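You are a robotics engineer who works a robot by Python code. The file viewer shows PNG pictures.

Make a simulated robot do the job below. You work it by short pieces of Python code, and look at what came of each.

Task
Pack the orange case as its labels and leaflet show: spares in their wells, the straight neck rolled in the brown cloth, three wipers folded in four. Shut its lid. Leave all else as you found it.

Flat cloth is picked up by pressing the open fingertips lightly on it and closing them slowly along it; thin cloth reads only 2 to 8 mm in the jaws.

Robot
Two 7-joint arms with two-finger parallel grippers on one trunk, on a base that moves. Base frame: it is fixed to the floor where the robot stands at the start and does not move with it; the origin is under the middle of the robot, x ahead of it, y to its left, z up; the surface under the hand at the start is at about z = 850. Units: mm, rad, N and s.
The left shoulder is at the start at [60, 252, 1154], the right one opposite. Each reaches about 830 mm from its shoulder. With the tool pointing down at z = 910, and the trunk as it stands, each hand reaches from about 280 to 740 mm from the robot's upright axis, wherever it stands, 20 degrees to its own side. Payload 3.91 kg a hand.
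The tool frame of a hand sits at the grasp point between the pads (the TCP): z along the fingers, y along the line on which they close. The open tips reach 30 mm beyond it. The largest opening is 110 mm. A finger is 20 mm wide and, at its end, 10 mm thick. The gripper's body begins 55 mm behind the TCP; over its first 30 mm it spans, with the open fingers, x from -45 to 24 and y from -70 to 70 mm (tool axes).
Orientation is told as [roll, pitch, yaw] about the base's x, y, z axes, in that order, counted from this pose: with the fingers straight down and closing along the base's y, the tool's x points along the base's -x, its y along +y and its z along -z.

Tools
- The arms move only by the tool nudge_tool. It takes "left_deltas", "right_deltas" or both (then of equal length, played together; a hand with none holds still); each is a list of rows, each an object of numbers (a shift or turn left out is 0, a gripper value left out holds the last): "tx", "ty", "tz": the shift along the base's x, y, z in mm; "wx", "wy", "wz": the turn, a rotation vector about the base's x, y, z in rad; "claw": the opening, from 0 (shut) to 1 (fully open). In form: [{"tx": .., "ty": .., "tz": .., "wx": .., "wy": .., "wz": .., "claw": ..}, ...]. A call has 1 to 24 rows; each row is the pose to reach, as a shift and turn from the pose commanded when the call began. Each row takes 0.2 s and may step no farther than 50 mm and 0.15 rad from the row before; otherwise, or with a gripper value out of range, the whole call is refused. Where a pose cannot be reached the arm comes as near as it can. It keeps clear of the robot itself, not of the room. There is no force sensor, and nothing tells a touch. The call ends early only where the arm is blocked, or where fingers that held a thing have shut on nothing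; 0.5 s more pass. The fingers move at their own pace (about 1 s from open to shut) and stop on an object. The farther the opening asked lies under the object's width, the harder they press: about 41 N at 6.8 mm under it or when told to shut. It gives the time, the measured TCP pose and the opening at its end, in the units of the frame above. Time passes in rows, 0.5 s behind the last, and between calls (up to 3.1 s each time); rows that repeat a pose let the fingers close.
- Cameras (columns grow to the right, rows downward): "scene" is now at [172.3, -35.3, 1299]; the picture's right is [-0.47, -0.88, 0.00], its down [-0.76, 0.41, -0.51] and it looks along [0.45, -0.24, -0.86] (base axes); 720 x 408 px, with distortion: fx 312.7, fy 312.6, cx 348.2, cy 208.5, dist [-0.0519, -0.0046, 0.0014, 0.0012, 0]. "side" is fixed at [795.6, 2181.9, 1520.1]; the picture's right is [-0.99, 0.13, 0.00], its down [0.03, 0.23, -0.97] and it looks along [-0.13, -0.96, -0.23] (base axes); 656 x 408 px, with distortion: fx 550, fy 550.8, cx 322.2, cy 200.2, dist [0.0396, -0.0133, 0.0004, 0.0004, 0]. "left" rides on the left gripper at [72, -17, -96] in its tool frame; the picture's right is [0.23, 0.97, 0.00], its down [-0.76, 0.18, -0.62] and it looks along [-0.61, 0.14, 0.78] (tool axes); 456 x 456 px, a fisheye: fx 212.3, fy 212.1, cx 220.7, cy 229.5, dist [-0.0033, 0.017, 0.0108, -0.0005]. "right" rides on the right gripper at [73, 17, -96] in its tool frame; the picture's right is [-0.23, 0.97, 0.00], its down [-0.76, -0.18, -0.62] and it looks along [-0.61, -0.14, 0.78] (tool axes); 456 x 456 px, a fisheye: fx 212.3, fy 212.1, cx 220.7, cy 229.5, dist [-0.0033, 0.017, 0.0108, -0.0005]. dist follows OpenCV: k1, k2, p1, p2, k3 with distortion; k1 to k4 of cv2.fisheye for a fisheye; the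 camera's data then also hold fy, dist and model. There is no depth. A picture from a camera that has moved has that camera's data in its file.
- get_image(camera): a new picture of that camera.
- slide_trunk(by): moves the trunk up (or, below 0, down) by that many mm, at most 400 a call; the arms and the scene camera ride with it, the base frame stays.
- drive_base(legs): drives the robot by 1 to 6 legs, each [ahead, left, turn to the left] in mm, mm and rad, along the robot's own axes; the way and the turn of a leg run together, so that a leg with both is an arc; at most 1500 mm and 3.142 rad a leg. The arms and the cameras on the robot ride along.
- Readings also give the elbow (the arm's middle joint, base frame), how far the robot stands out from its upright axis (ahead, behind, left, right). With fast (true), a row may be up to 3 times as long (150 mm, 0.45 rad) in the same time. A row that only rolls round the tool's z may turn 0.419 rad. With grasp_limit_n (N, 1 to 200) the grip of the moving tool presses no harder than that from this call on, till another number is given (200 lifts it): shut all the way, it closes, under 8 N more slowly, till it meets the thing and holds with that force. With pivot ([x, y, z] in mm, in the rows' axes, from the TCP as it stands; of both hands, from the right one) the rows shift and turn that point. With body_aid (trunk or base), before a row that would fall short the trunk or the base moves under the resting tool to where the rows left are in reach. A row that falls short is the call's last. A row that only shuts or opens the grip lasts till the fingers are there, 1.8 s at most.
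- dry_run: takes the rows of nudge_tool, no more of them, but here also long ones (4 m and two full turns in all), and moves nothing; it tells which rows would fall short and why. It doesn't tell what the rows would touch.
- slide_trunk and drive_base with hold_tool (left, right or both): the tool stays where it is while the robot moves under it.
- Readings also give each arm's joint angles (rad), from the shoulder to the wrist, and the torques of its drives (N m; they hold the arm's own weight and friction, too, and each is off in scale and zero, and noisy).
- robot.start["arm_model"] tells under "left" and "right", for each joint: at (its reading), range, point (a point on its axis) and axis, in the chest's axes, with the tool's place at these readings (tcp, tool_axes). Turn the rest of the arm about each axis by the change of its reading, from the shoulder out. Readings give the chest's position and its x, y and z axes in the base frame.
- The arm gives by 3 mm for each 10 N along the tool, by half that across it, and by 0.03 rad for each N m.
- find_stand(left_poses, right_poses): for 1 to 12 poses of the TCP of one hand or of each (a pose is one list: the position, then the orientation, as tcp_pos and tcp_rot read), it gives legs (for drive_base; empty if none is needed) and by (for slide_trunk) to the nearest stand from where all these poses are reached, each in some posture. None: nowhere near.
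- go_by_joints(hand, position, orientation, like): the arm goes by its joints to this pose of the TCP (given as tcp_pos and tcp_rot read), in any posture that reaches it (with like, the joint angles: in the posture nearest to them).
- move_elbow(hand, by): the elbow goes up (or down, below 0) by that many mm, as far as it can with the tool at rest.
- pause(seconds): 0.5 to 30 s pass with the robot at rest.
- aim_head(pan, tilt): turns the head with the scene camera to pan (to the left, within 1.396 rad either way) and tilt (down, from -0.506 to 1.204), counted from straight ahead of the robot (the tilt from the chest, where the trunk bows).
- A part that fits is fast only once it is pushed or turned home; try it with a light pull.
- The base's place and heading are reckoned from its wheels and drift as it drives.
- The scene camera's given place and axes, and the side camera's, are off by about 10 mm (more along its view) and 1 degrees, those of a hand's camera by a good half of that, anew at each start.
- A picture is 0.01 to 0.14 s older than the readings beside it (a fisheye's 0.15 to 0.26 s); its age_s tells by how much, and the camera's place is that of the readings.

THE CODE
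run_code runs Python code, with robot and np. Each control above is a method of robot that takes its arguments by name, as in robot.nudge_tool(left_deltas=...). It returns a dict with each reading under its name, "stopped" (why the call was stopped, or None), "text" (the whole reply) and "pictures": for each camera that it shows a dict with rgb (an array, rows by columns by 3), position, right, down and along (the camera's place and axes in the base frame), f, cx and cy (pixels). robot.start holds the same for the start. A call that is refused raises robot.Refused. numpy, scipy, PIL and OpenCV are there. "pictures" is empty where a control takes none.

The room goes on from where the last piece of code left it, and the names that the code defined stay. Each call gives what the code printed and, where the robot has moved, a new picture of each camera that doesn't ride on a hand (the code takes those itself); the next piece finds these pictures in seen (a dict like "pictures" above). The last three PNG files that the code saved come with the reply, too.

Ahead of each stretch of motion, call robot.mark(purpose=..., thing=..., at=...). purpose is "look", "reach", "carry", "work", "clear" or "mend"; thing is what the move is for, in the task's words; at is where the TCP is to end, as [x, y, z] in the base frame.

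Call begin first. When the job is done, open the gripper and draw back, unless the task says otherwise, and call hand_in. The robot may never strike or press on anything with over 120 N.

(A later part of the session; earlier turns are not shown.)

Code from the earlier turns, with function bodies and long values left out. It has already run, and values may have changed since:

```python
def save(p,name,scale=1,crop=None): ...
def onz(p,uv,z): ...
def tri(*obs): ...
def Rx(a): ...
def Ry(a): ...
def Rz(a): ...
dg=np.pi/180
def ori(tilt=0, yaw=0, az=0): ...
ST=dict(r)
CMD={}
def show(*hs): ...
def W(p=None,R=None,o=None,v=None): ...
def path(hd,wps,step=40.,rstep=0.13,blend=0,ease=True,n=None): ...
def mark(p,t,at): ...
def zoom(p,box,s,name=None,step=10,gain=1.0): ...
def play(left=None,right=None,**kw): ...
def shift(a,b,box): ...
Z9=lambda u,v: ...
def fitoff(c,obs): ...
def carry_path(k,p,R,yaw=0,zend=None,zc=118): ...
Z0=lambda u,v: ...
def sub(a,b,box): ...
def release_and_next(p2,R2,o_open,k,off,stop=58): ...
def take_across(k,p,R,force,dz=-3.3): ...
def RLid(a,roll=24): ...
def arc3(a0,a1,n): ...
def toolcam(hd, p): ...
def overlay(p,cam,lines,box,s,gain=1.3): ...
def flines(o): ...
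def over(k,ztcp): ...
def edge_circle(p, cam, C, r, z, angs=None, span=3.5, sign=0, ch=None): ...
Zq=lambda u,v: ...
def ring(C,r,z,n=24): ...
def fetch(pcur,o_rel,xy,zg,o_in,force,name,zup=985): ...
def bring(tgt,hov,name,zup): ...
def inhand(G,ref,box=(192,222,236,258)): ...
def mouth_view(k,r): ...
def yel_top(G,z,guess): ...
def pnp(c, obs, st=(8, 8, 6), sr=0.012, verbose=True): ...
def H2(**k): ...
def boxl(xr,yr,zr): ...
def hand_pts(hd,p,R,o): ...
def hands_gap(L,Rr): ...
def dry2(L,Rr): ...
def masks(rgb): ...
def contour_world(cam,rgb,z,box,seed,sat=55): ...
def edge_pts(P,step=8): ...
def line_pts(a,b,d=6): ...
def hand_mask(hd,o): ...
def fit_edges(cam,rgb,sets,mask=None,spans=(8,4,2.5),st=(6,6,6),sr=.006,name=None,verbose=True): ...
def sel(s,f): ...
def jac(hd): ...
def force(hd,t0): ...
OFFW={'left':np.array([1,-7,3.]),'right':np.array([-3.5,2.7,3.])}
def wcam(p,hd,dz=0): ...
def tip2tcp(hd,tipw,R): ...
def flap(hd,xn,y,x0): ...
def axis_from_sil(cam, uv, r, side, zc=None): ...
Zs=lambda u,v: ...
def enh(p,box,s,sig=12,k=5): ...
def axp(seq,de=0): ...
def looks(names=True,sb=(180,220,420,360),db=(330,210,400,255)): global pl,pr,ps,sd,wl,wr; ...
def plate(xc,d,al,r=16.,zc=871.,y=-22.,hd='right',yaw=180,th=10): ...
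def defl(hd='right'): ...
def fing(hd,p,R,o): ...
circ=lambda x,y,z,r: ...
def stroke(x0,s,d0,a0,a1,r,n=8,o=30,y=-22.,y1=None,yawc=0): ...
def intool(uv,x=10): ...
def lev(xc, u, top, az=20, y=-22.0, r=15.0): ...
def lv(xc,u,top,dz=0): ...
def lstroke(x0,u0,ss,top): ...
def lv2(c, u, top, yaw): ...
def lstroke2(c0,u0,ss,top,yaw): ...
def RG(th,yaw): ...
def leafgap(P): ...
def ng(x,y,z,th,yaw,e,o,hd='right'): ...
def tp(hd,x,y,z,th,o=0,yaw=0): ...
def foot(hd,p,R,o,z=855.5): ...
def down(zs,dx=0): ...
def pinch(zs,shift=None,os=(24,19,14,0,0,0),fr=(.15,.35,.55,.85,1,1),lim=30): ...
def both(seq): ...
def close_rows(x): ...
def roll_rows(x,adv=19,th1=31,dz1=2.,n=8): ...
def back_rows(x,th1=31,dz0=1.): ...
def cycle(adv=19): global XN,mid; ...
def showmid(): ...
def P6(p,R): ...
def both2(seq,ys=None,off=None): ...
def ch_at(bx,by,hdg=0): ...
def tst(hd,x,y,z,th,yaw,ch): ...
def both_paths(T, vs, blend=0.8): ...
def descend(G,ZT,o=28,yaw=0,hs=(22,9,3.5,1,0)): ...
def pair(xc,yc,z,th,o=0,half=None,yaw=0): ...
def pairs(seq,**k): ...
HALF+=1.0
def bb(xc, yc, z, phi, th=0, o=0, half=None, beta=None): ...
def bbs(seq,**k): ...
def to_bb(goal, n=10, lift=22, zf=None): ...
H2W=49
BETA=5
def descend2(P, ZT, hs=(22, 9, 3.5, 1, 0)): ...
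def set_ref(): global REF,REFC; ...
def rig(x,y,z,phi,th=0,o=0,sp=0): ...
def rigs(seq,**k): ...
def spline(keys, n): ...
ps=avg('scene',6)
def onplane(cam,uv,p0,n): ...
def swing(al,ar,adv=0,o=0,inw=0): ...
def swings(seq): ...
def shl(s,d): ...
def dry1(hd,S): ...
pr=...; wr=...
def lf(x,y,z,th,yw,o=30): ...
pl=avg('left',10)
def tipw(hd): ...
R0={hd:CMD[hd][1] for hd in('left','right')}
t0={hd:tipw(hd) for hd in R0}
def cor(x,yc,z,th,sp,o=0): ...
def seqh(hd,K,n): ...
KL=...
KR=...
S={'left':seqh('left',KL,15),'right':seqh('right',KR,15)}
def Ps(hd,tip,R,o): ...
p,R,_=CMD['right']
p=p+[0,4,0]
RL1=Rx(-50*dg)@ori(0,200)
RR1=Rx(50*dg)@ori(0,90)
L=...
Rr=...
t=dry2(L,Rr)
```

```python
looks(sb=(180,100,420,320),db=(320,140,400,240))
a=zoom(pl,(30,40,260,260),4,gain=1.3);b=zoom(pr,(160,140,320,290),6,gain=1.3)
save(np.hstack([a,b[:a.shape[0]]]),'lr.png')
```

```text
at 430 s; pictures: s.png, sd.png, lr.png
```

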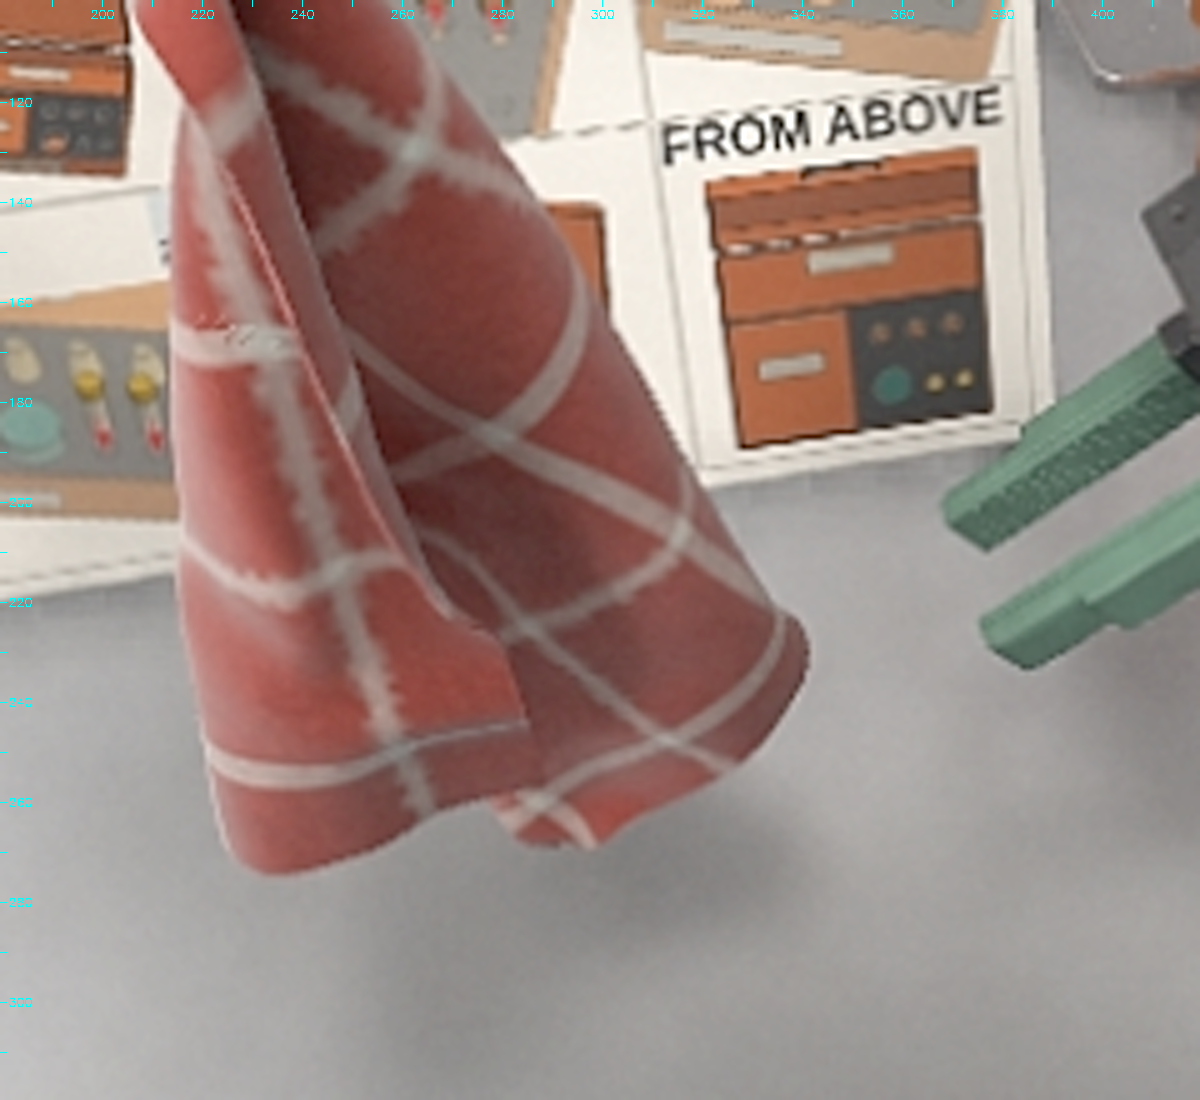

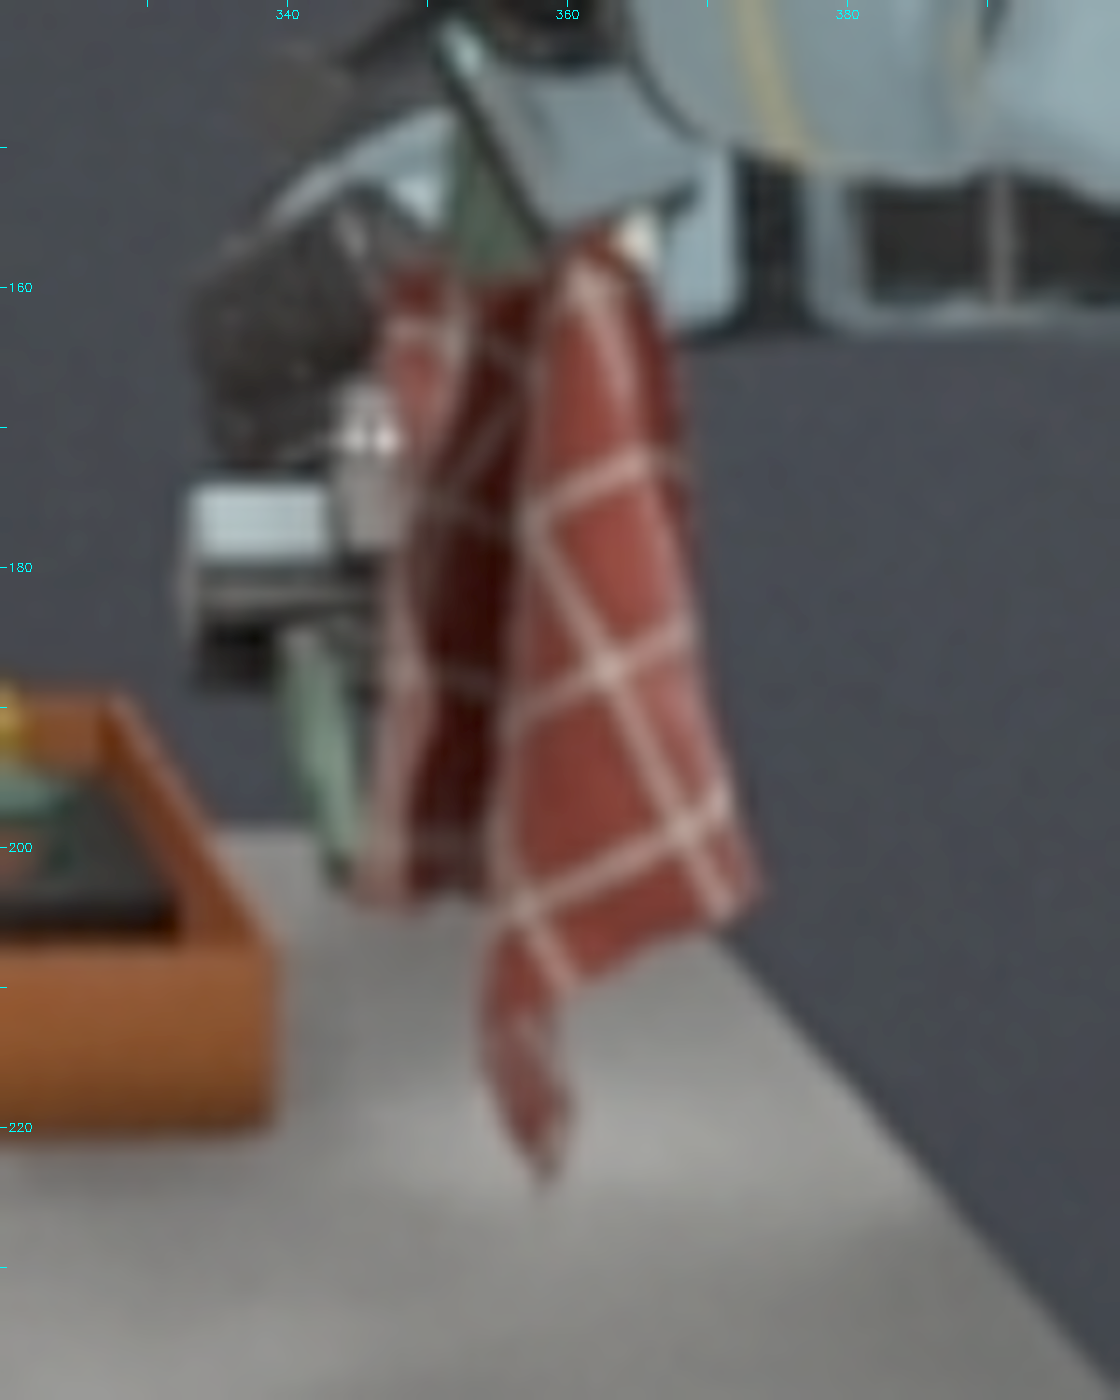

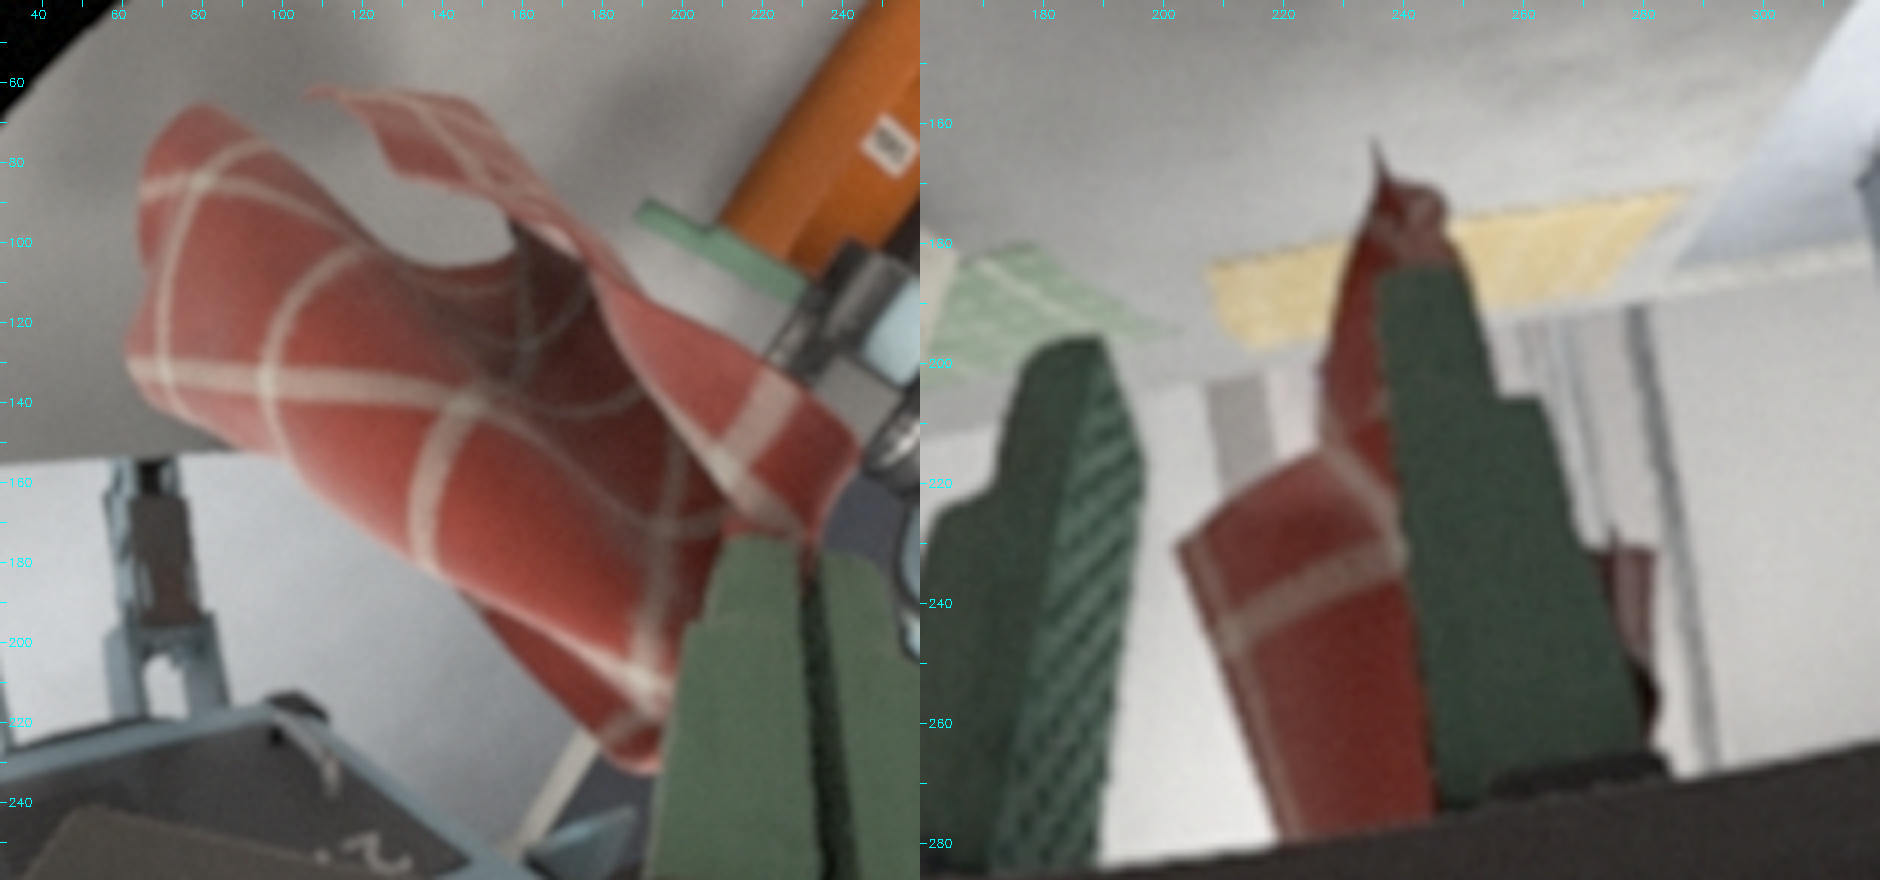

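```python
cs=pnp(ps,H2(lBL=(344,441),lBR=(782,373),gNR=(318,473),gNL=(41,526),yFR=(186,541),cbNL=(957,479)))
print('corner',tri((cs,(288,257.5)),(wr,(275,228))))
print('kink',tri((cs,(279,227)),(wr,(282,257))))
print('low tip',tri((cs,(290,269)),(wr,(235,162.5))))
print('bulge',tri((cs,(330,249)),(wr,(227,214))))
for z in(960,975,990): print(z,onz(cs,(341,230),z),onz(cs,(265,263),z),onz(cs,(232,274),z))
zoom(pr,(250,200,310,280),14,'lr.png',gain=1.5);zoom(ps,(240,190,320,280),12,'s.png',gain=1.4)
```

```text
pnp d [ 7.1 -9.1  2.4] rot [-0.43, -0.49, -0.11] res 1.3
corner (array([ 333.5,   89.5, 1014.9]), array([2.4, 2.4]))
kink (array([ 336.4,   90.7, 1056.3]), array([4.8, 4.8]))
low tip (array([369. ,  96.5, 921.7]), array([0.4, 0.4]))
bulge (array([371.5,  39.2, 984.2]), array([17.6, 17.6]))
960 [392.5  18.6 960. ] [362.  123.6 960. ] [354.6 165.1 960. ]
975 [382.2  20.5 975. ] [353. 121. 975.] [345.9 160.7 975. ]
990 [371.8  22.4 990. ] [343.9 118.4 990. ] [337.2 156.4 990. ]
at 430 s; pictures: lr.png, s.png
```

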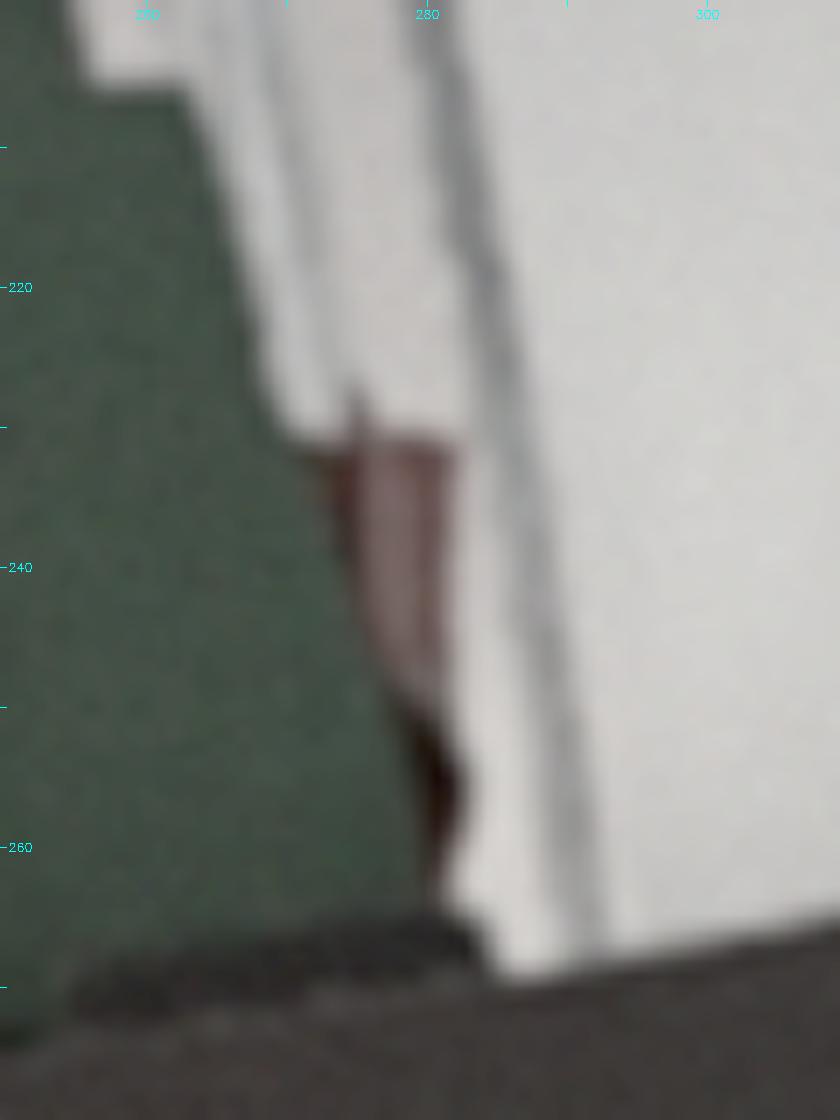

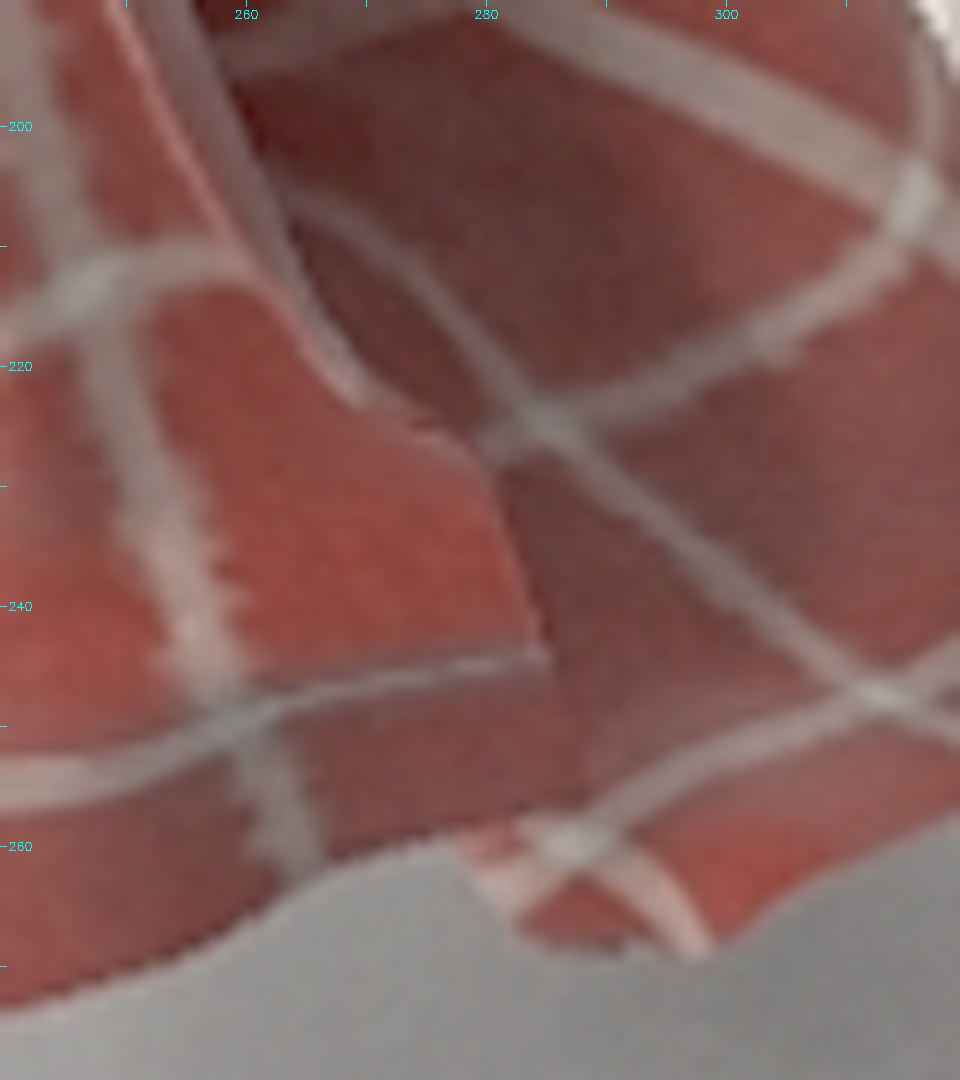

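```python
mark('mend','red wiper',[335,85,1028])
RR2=Rz(-12*dg)@Rx(80*dg)@ori(0,90);print(RR2[:,2])
tg=np.array([333,107,1023.])
Rr=path('right',[W(*Ps('right',tg-RR2[:,2]*85,Rz(-8*dg)@Rx(72*dg)@ori(0,90),32),26),W(*Ps('right',tg-RR2[:,2]*42,RR2,32),18)],blend=.9)
t=dry1('right',Rr);print(len(Rr),t)
if 'every row' in t: play(right=Rr)
show('right');looks(sb=(200,160,440,330),db=(320,140,400,240));zoom(pr,(150,130,300,270),8,'lr.png',gain=1.4)
```

```text
[ 0.2  1.  -0.2]
8 every row is in reach
right pos [322.3, 44.1, 1033.9] rot [0.021, -1.396, 1.34] open 32.4 elb [193.9, -434.2, 1088.1] 
   q [1.658, 1.031, -1.527, 2.403, 1.21, -0.134, 0.054] tq [9.95, 2.23, 8.03, 3.07, 0.01, 0.9, -0.07] 
   cmd [ 323.    43.6 1034.2]
t 431.7 stopped None base [-48.7, 89.2, -0.007] chest [-6.1, 89.7, 1163.0]
at 432 s; pictures: scene, side, s.png, sd.png, lr.png
```

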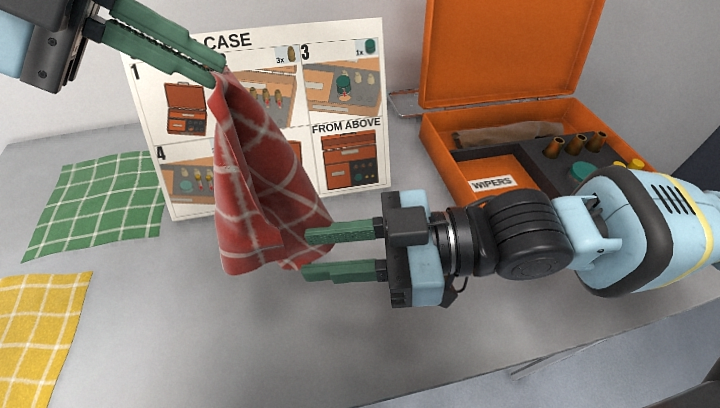

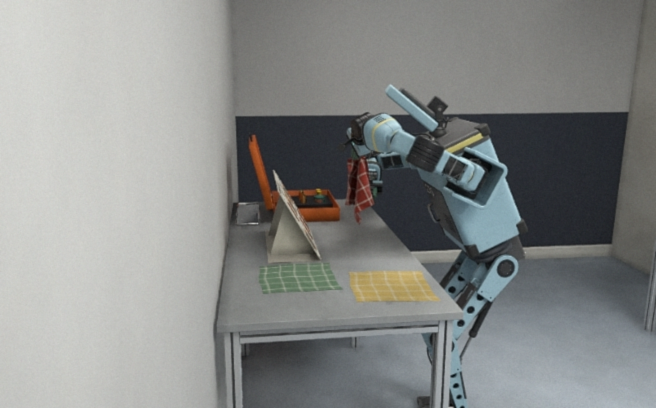

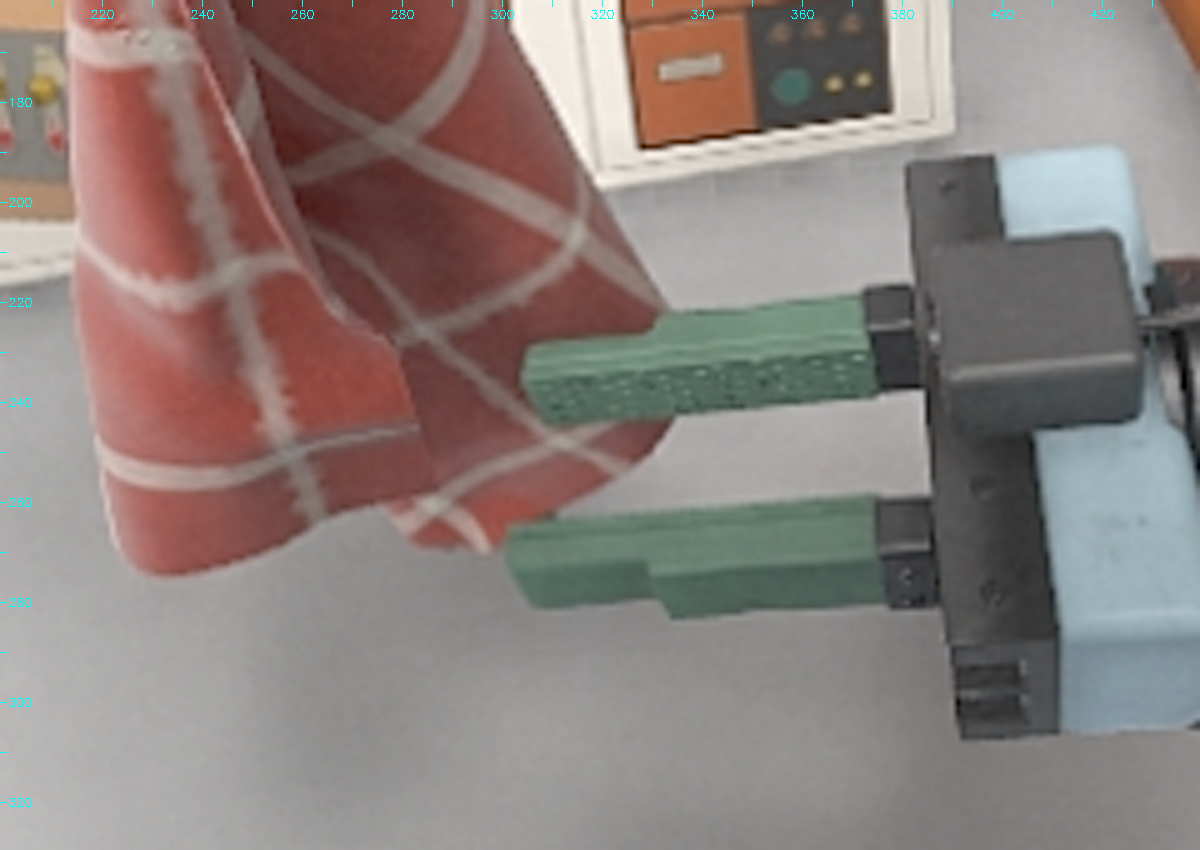

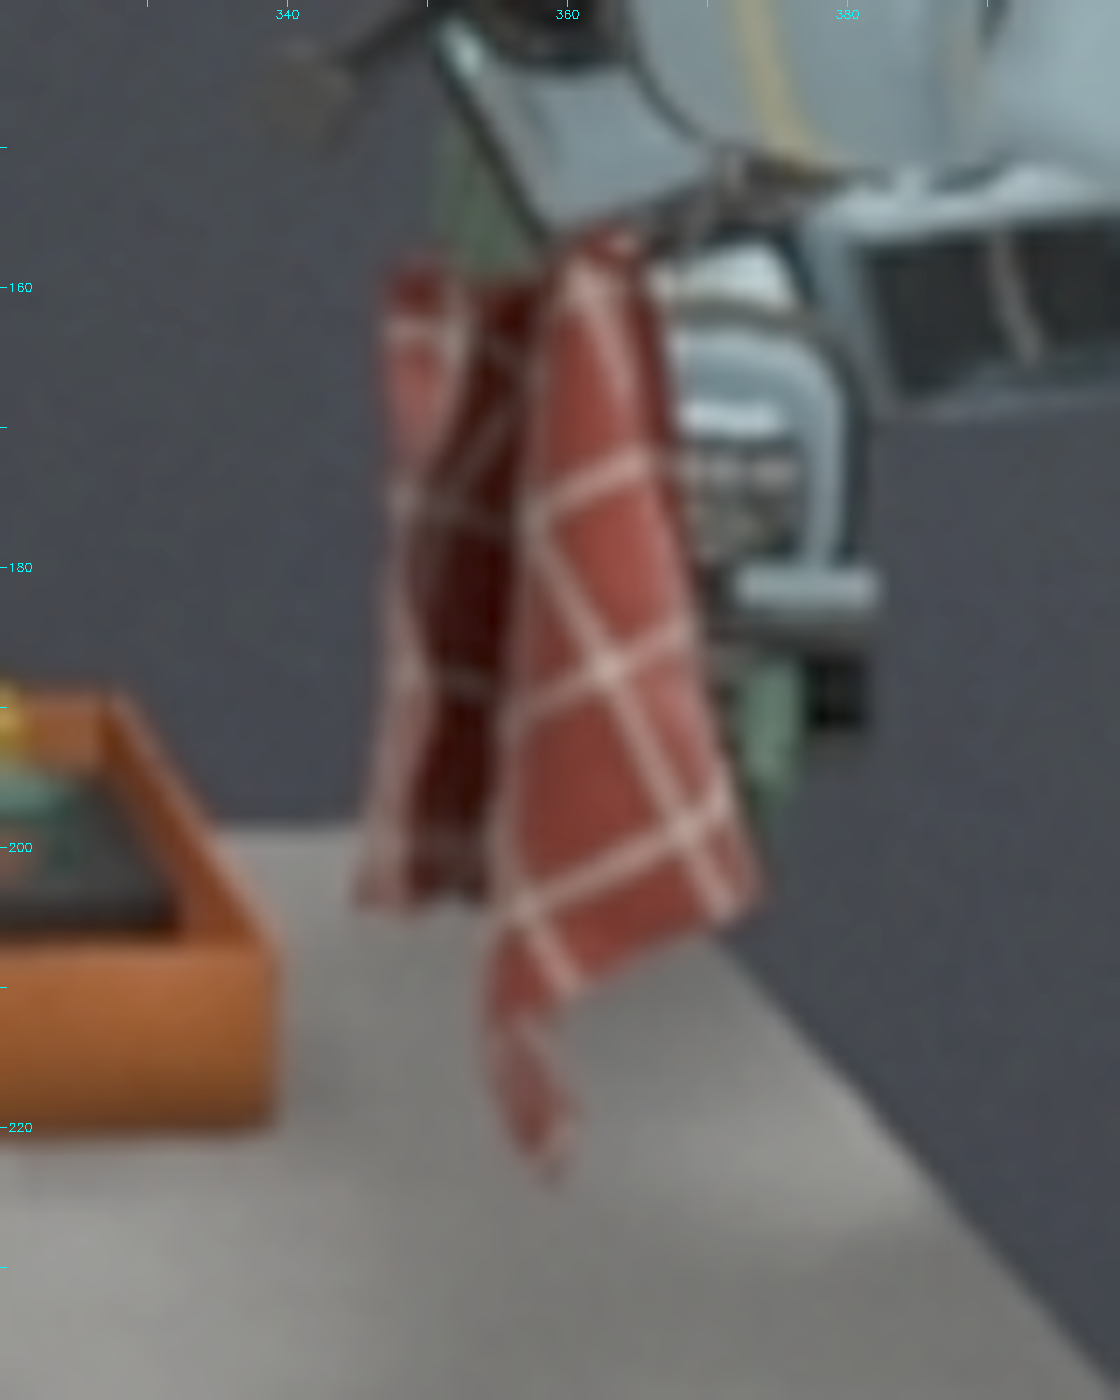

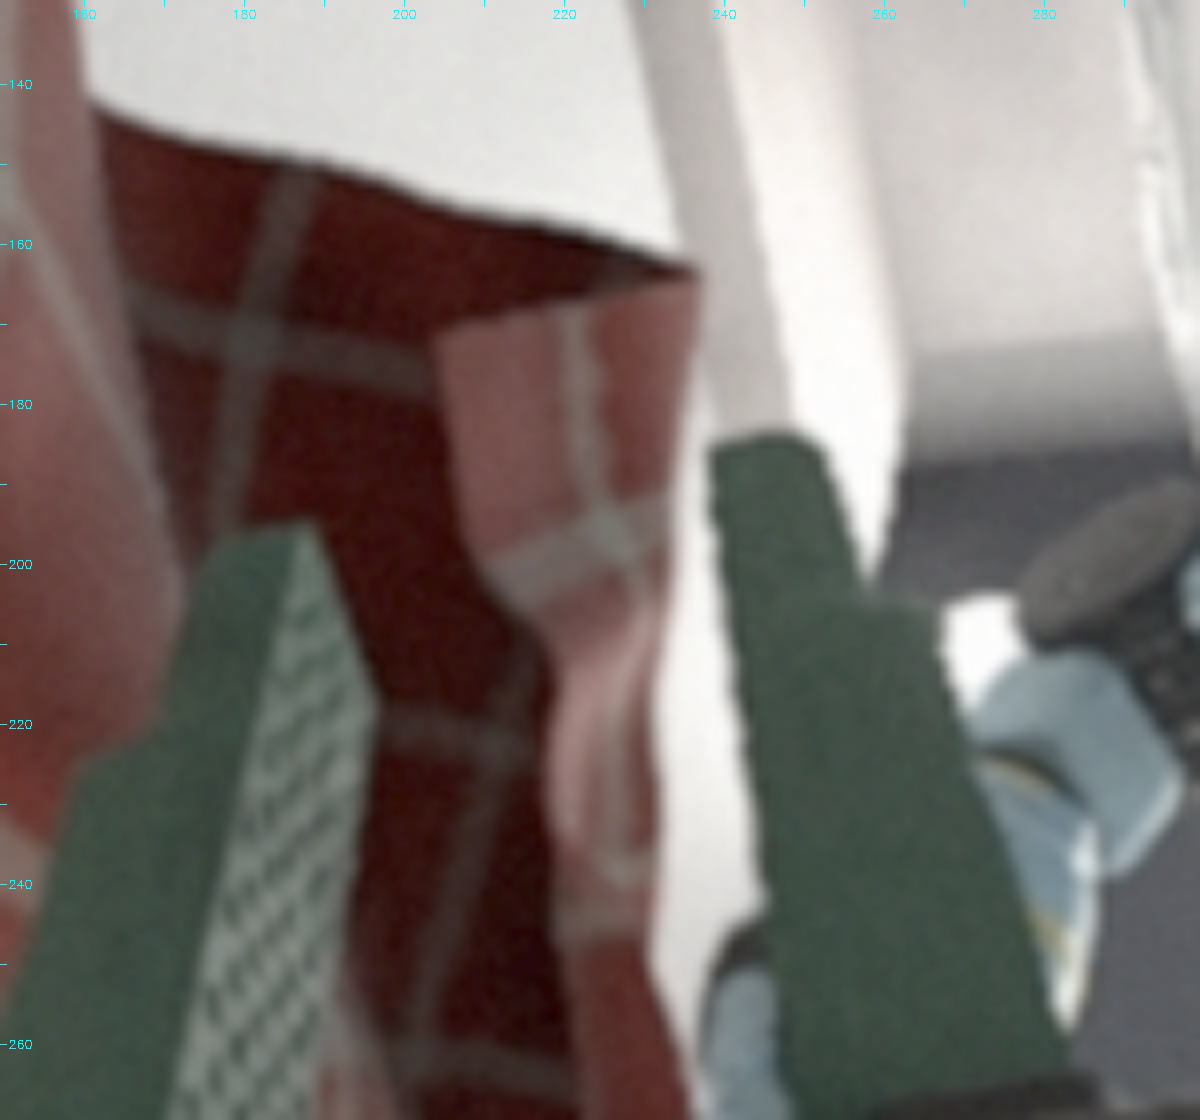

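```python
show()
looks()
```

```text
left pos [393.7, 142.4, 1216.1] rot [0.839, -0.262, -2.913] open 2.3 elb [247.8, 550.0, 1269.9] 
   q [2.471, 0.771, -1.585, 1.883, -0.773, 0.969, 1.415] tq [13.96, 2.01, 8.28, -3.1, 0.73, -1.23, -0.46] 
   cmd [ 392.5  143.3 1216.3]
right pos [322.3, 44.1, 1033.9] rot [0.021, -1.396, 1.34] open 32.4 elb [193.9, -434.2, 1088.1] 
   q [1.658, 1.031, -1.527, 2.403, 1.21, -0.134, 0.054] tq [9.95, 2.23, 8.03, 3.07, 0.01, 0.9, -0.07] 
   cmd [ 323.    43.6 1034.2]
t 431.7 stopped None base [-48.7, 89.2, -0.007] chest [-6.1, 89.7, 1163.0]
at 432 s; pictures: lr.png, s.png, sd.png
```

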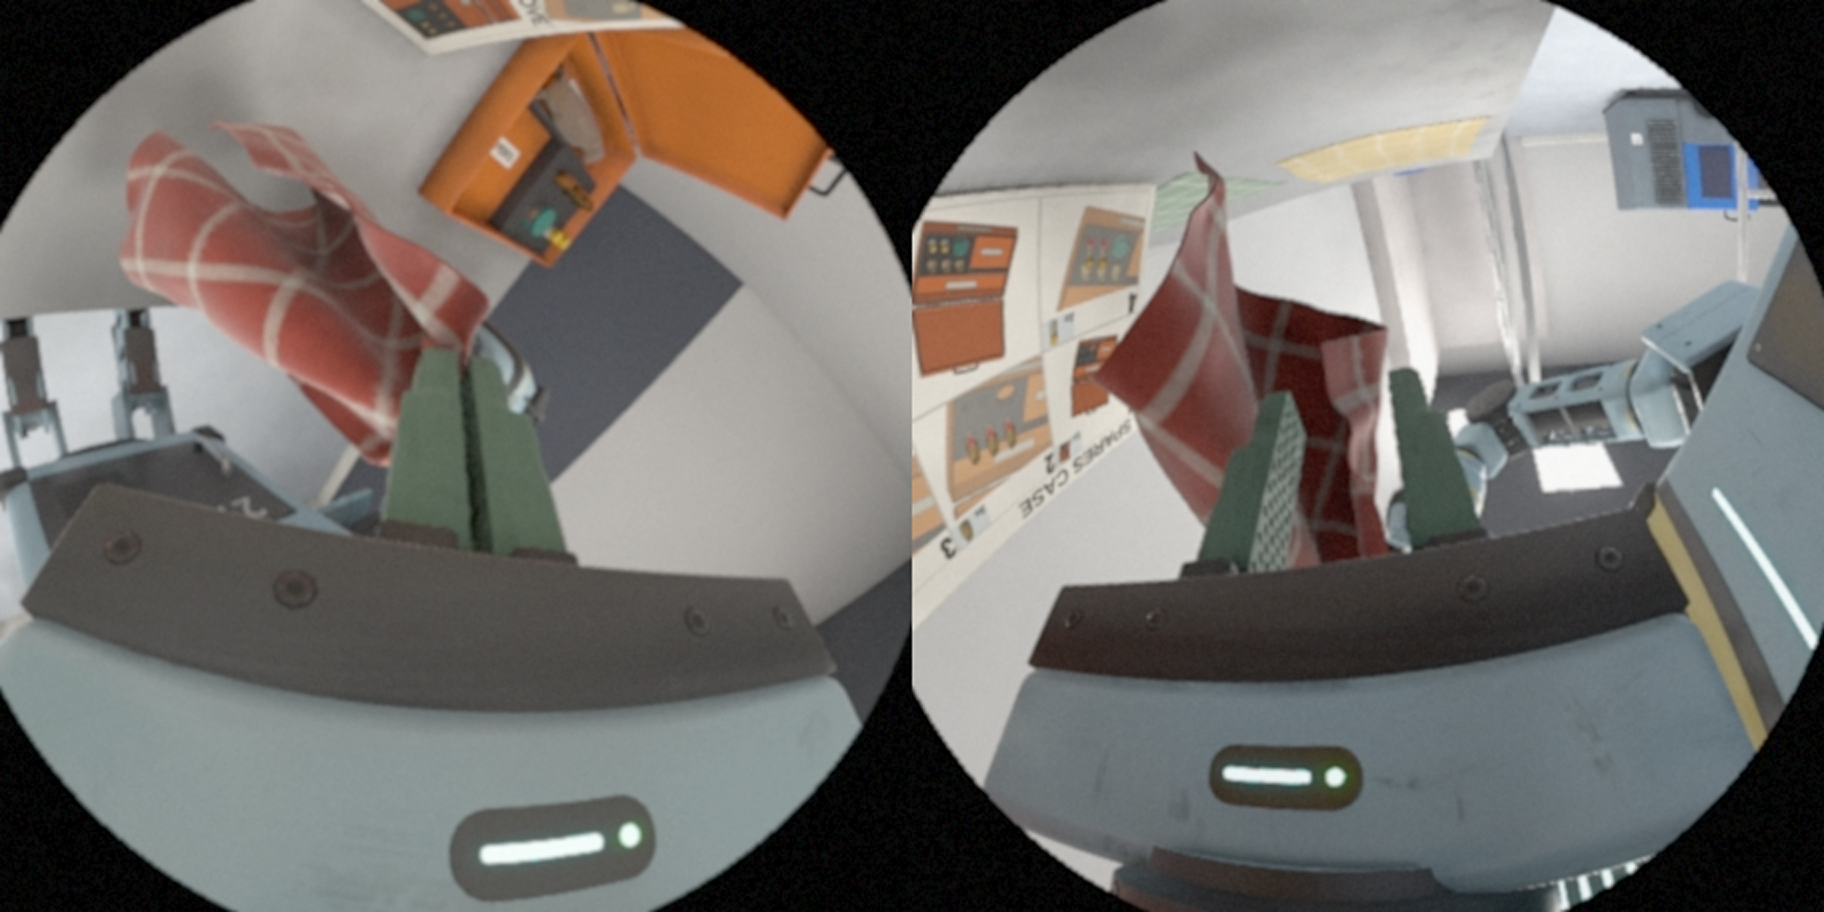

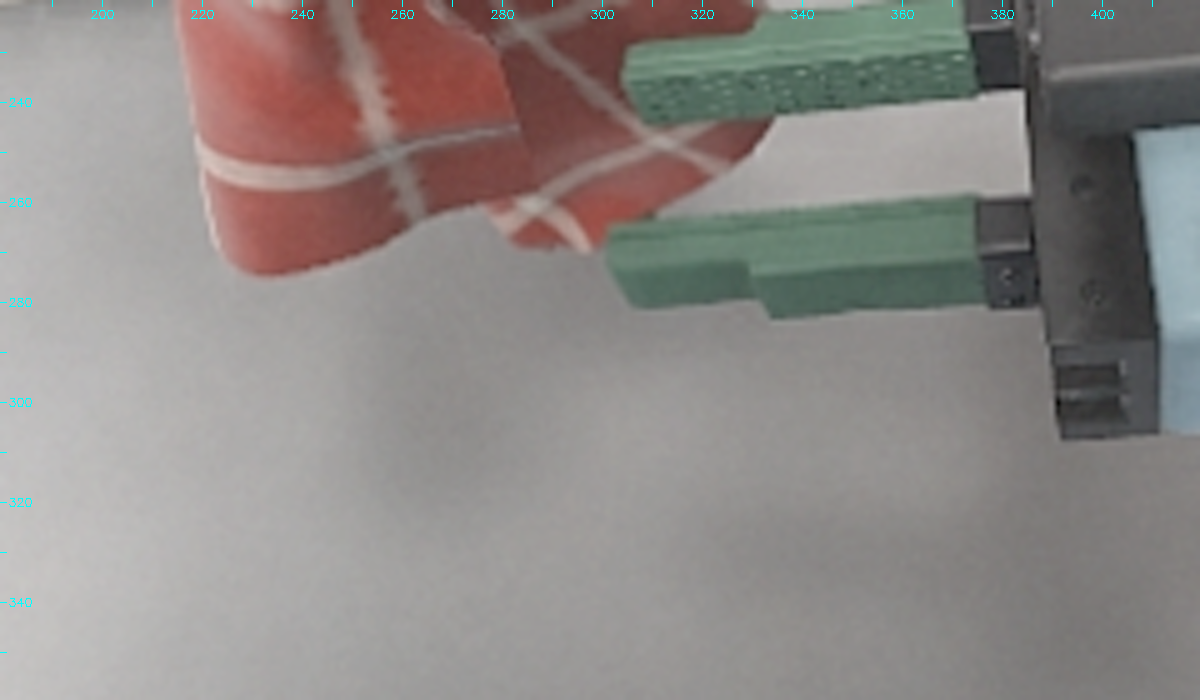

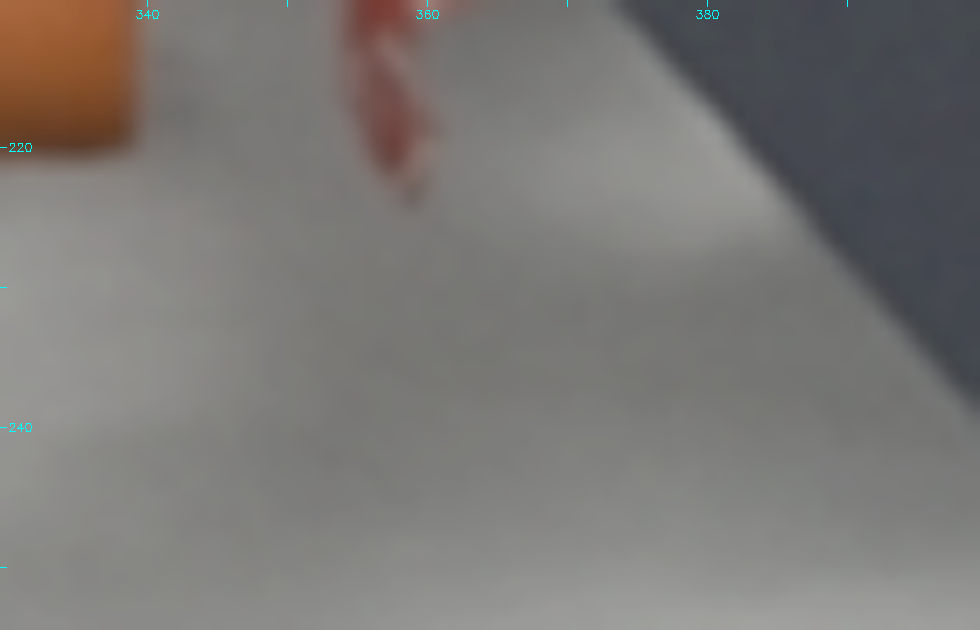

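```python
print(HALF,H2W,BETA,tg)
print(tipw('left'),tipw('right'))
zoom(ps,(150,60,450,330),4,'a.png')
```

```text
88.95 49 5 [ 333.  107. 1023.]
[ 390.  110. 1200.] [ 324.4   66.5 1030.3]
at 432 s; pictures: a.png
```

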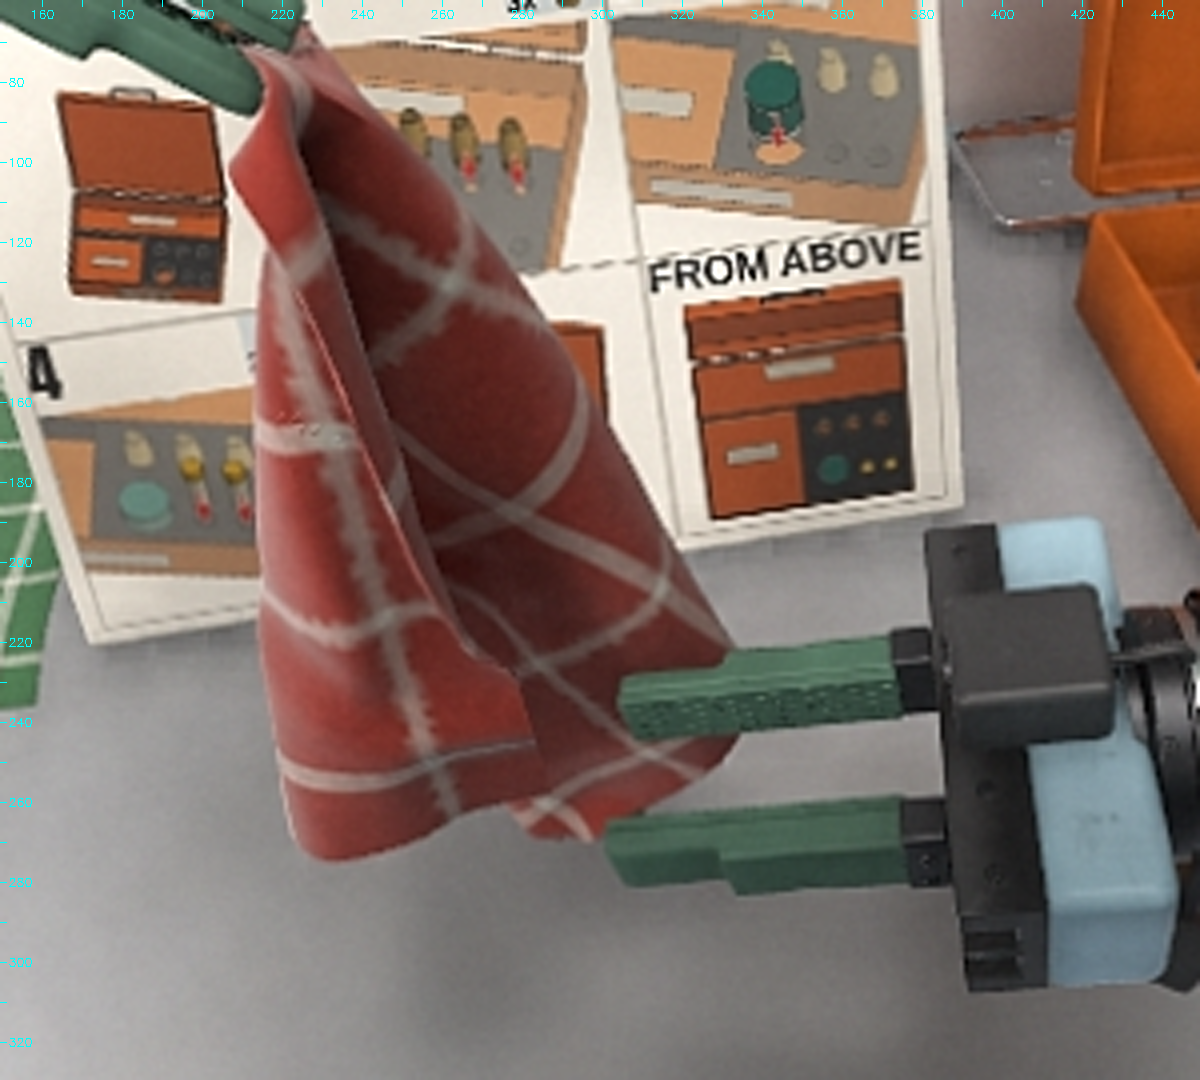

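```python
print(tri((cs,(287,258)),(wr,(204,172))), tri((cs,(279,228)),(wr,(226,215))))
tg2=tg+[0,2,-1]
P=Ps('right',tg2,RR2,32)
mark('mend','red wiper',P[0])
S=path('right',[W(P[0],P[1],32,18)])
S+= [(P[0],P[1],0)]
print(len(S))
play(right=S,grasp_limit_n=30)
show();looks(sb=(180,160,420,320))
```

```text
(array([ 334.3,   89.7, 1012.2]), array([2.3, 2.3])) (array([ 333.6,   93.4, 1058.1]), array([5.7, 5.7]))
5
left pos [393.7, 142.4, 1216.6] rot [0.839, -0.262, -2.913] open 2.3 elb [247.0, 551.2, 1270.1] 
   q [2.47, 0.771, -1.585, 1.883, -0.773, 0.967, 1.415] tq [14.37, 0.73, 7.69, -2.49, 0.62, -1.13, -0.43] 
   cmd [ 392.5  143.3 1216.3]
right pos [331.8, 85.7, 1025.7] rot [0.021, -1.395, 1.34] open 2.0 elb [219.1, -395.8, 1038.1] 
   q [1.47, 0.857, -1.339, 2.34, 1.0, -0.288, 0.201] tq [10.57, 1.83, 7.88, 3.41, -0.05, 0.92, -0.07] 
   cmd [ 331.6   86.1 1025.9]
t 434.4 stopped None base [-48.7, 89.2, -0.007] chest [-6.2, 89.6, 1163.4]
at 434 s; pictures: scene, side, lr.png, s.png, sd.png
```

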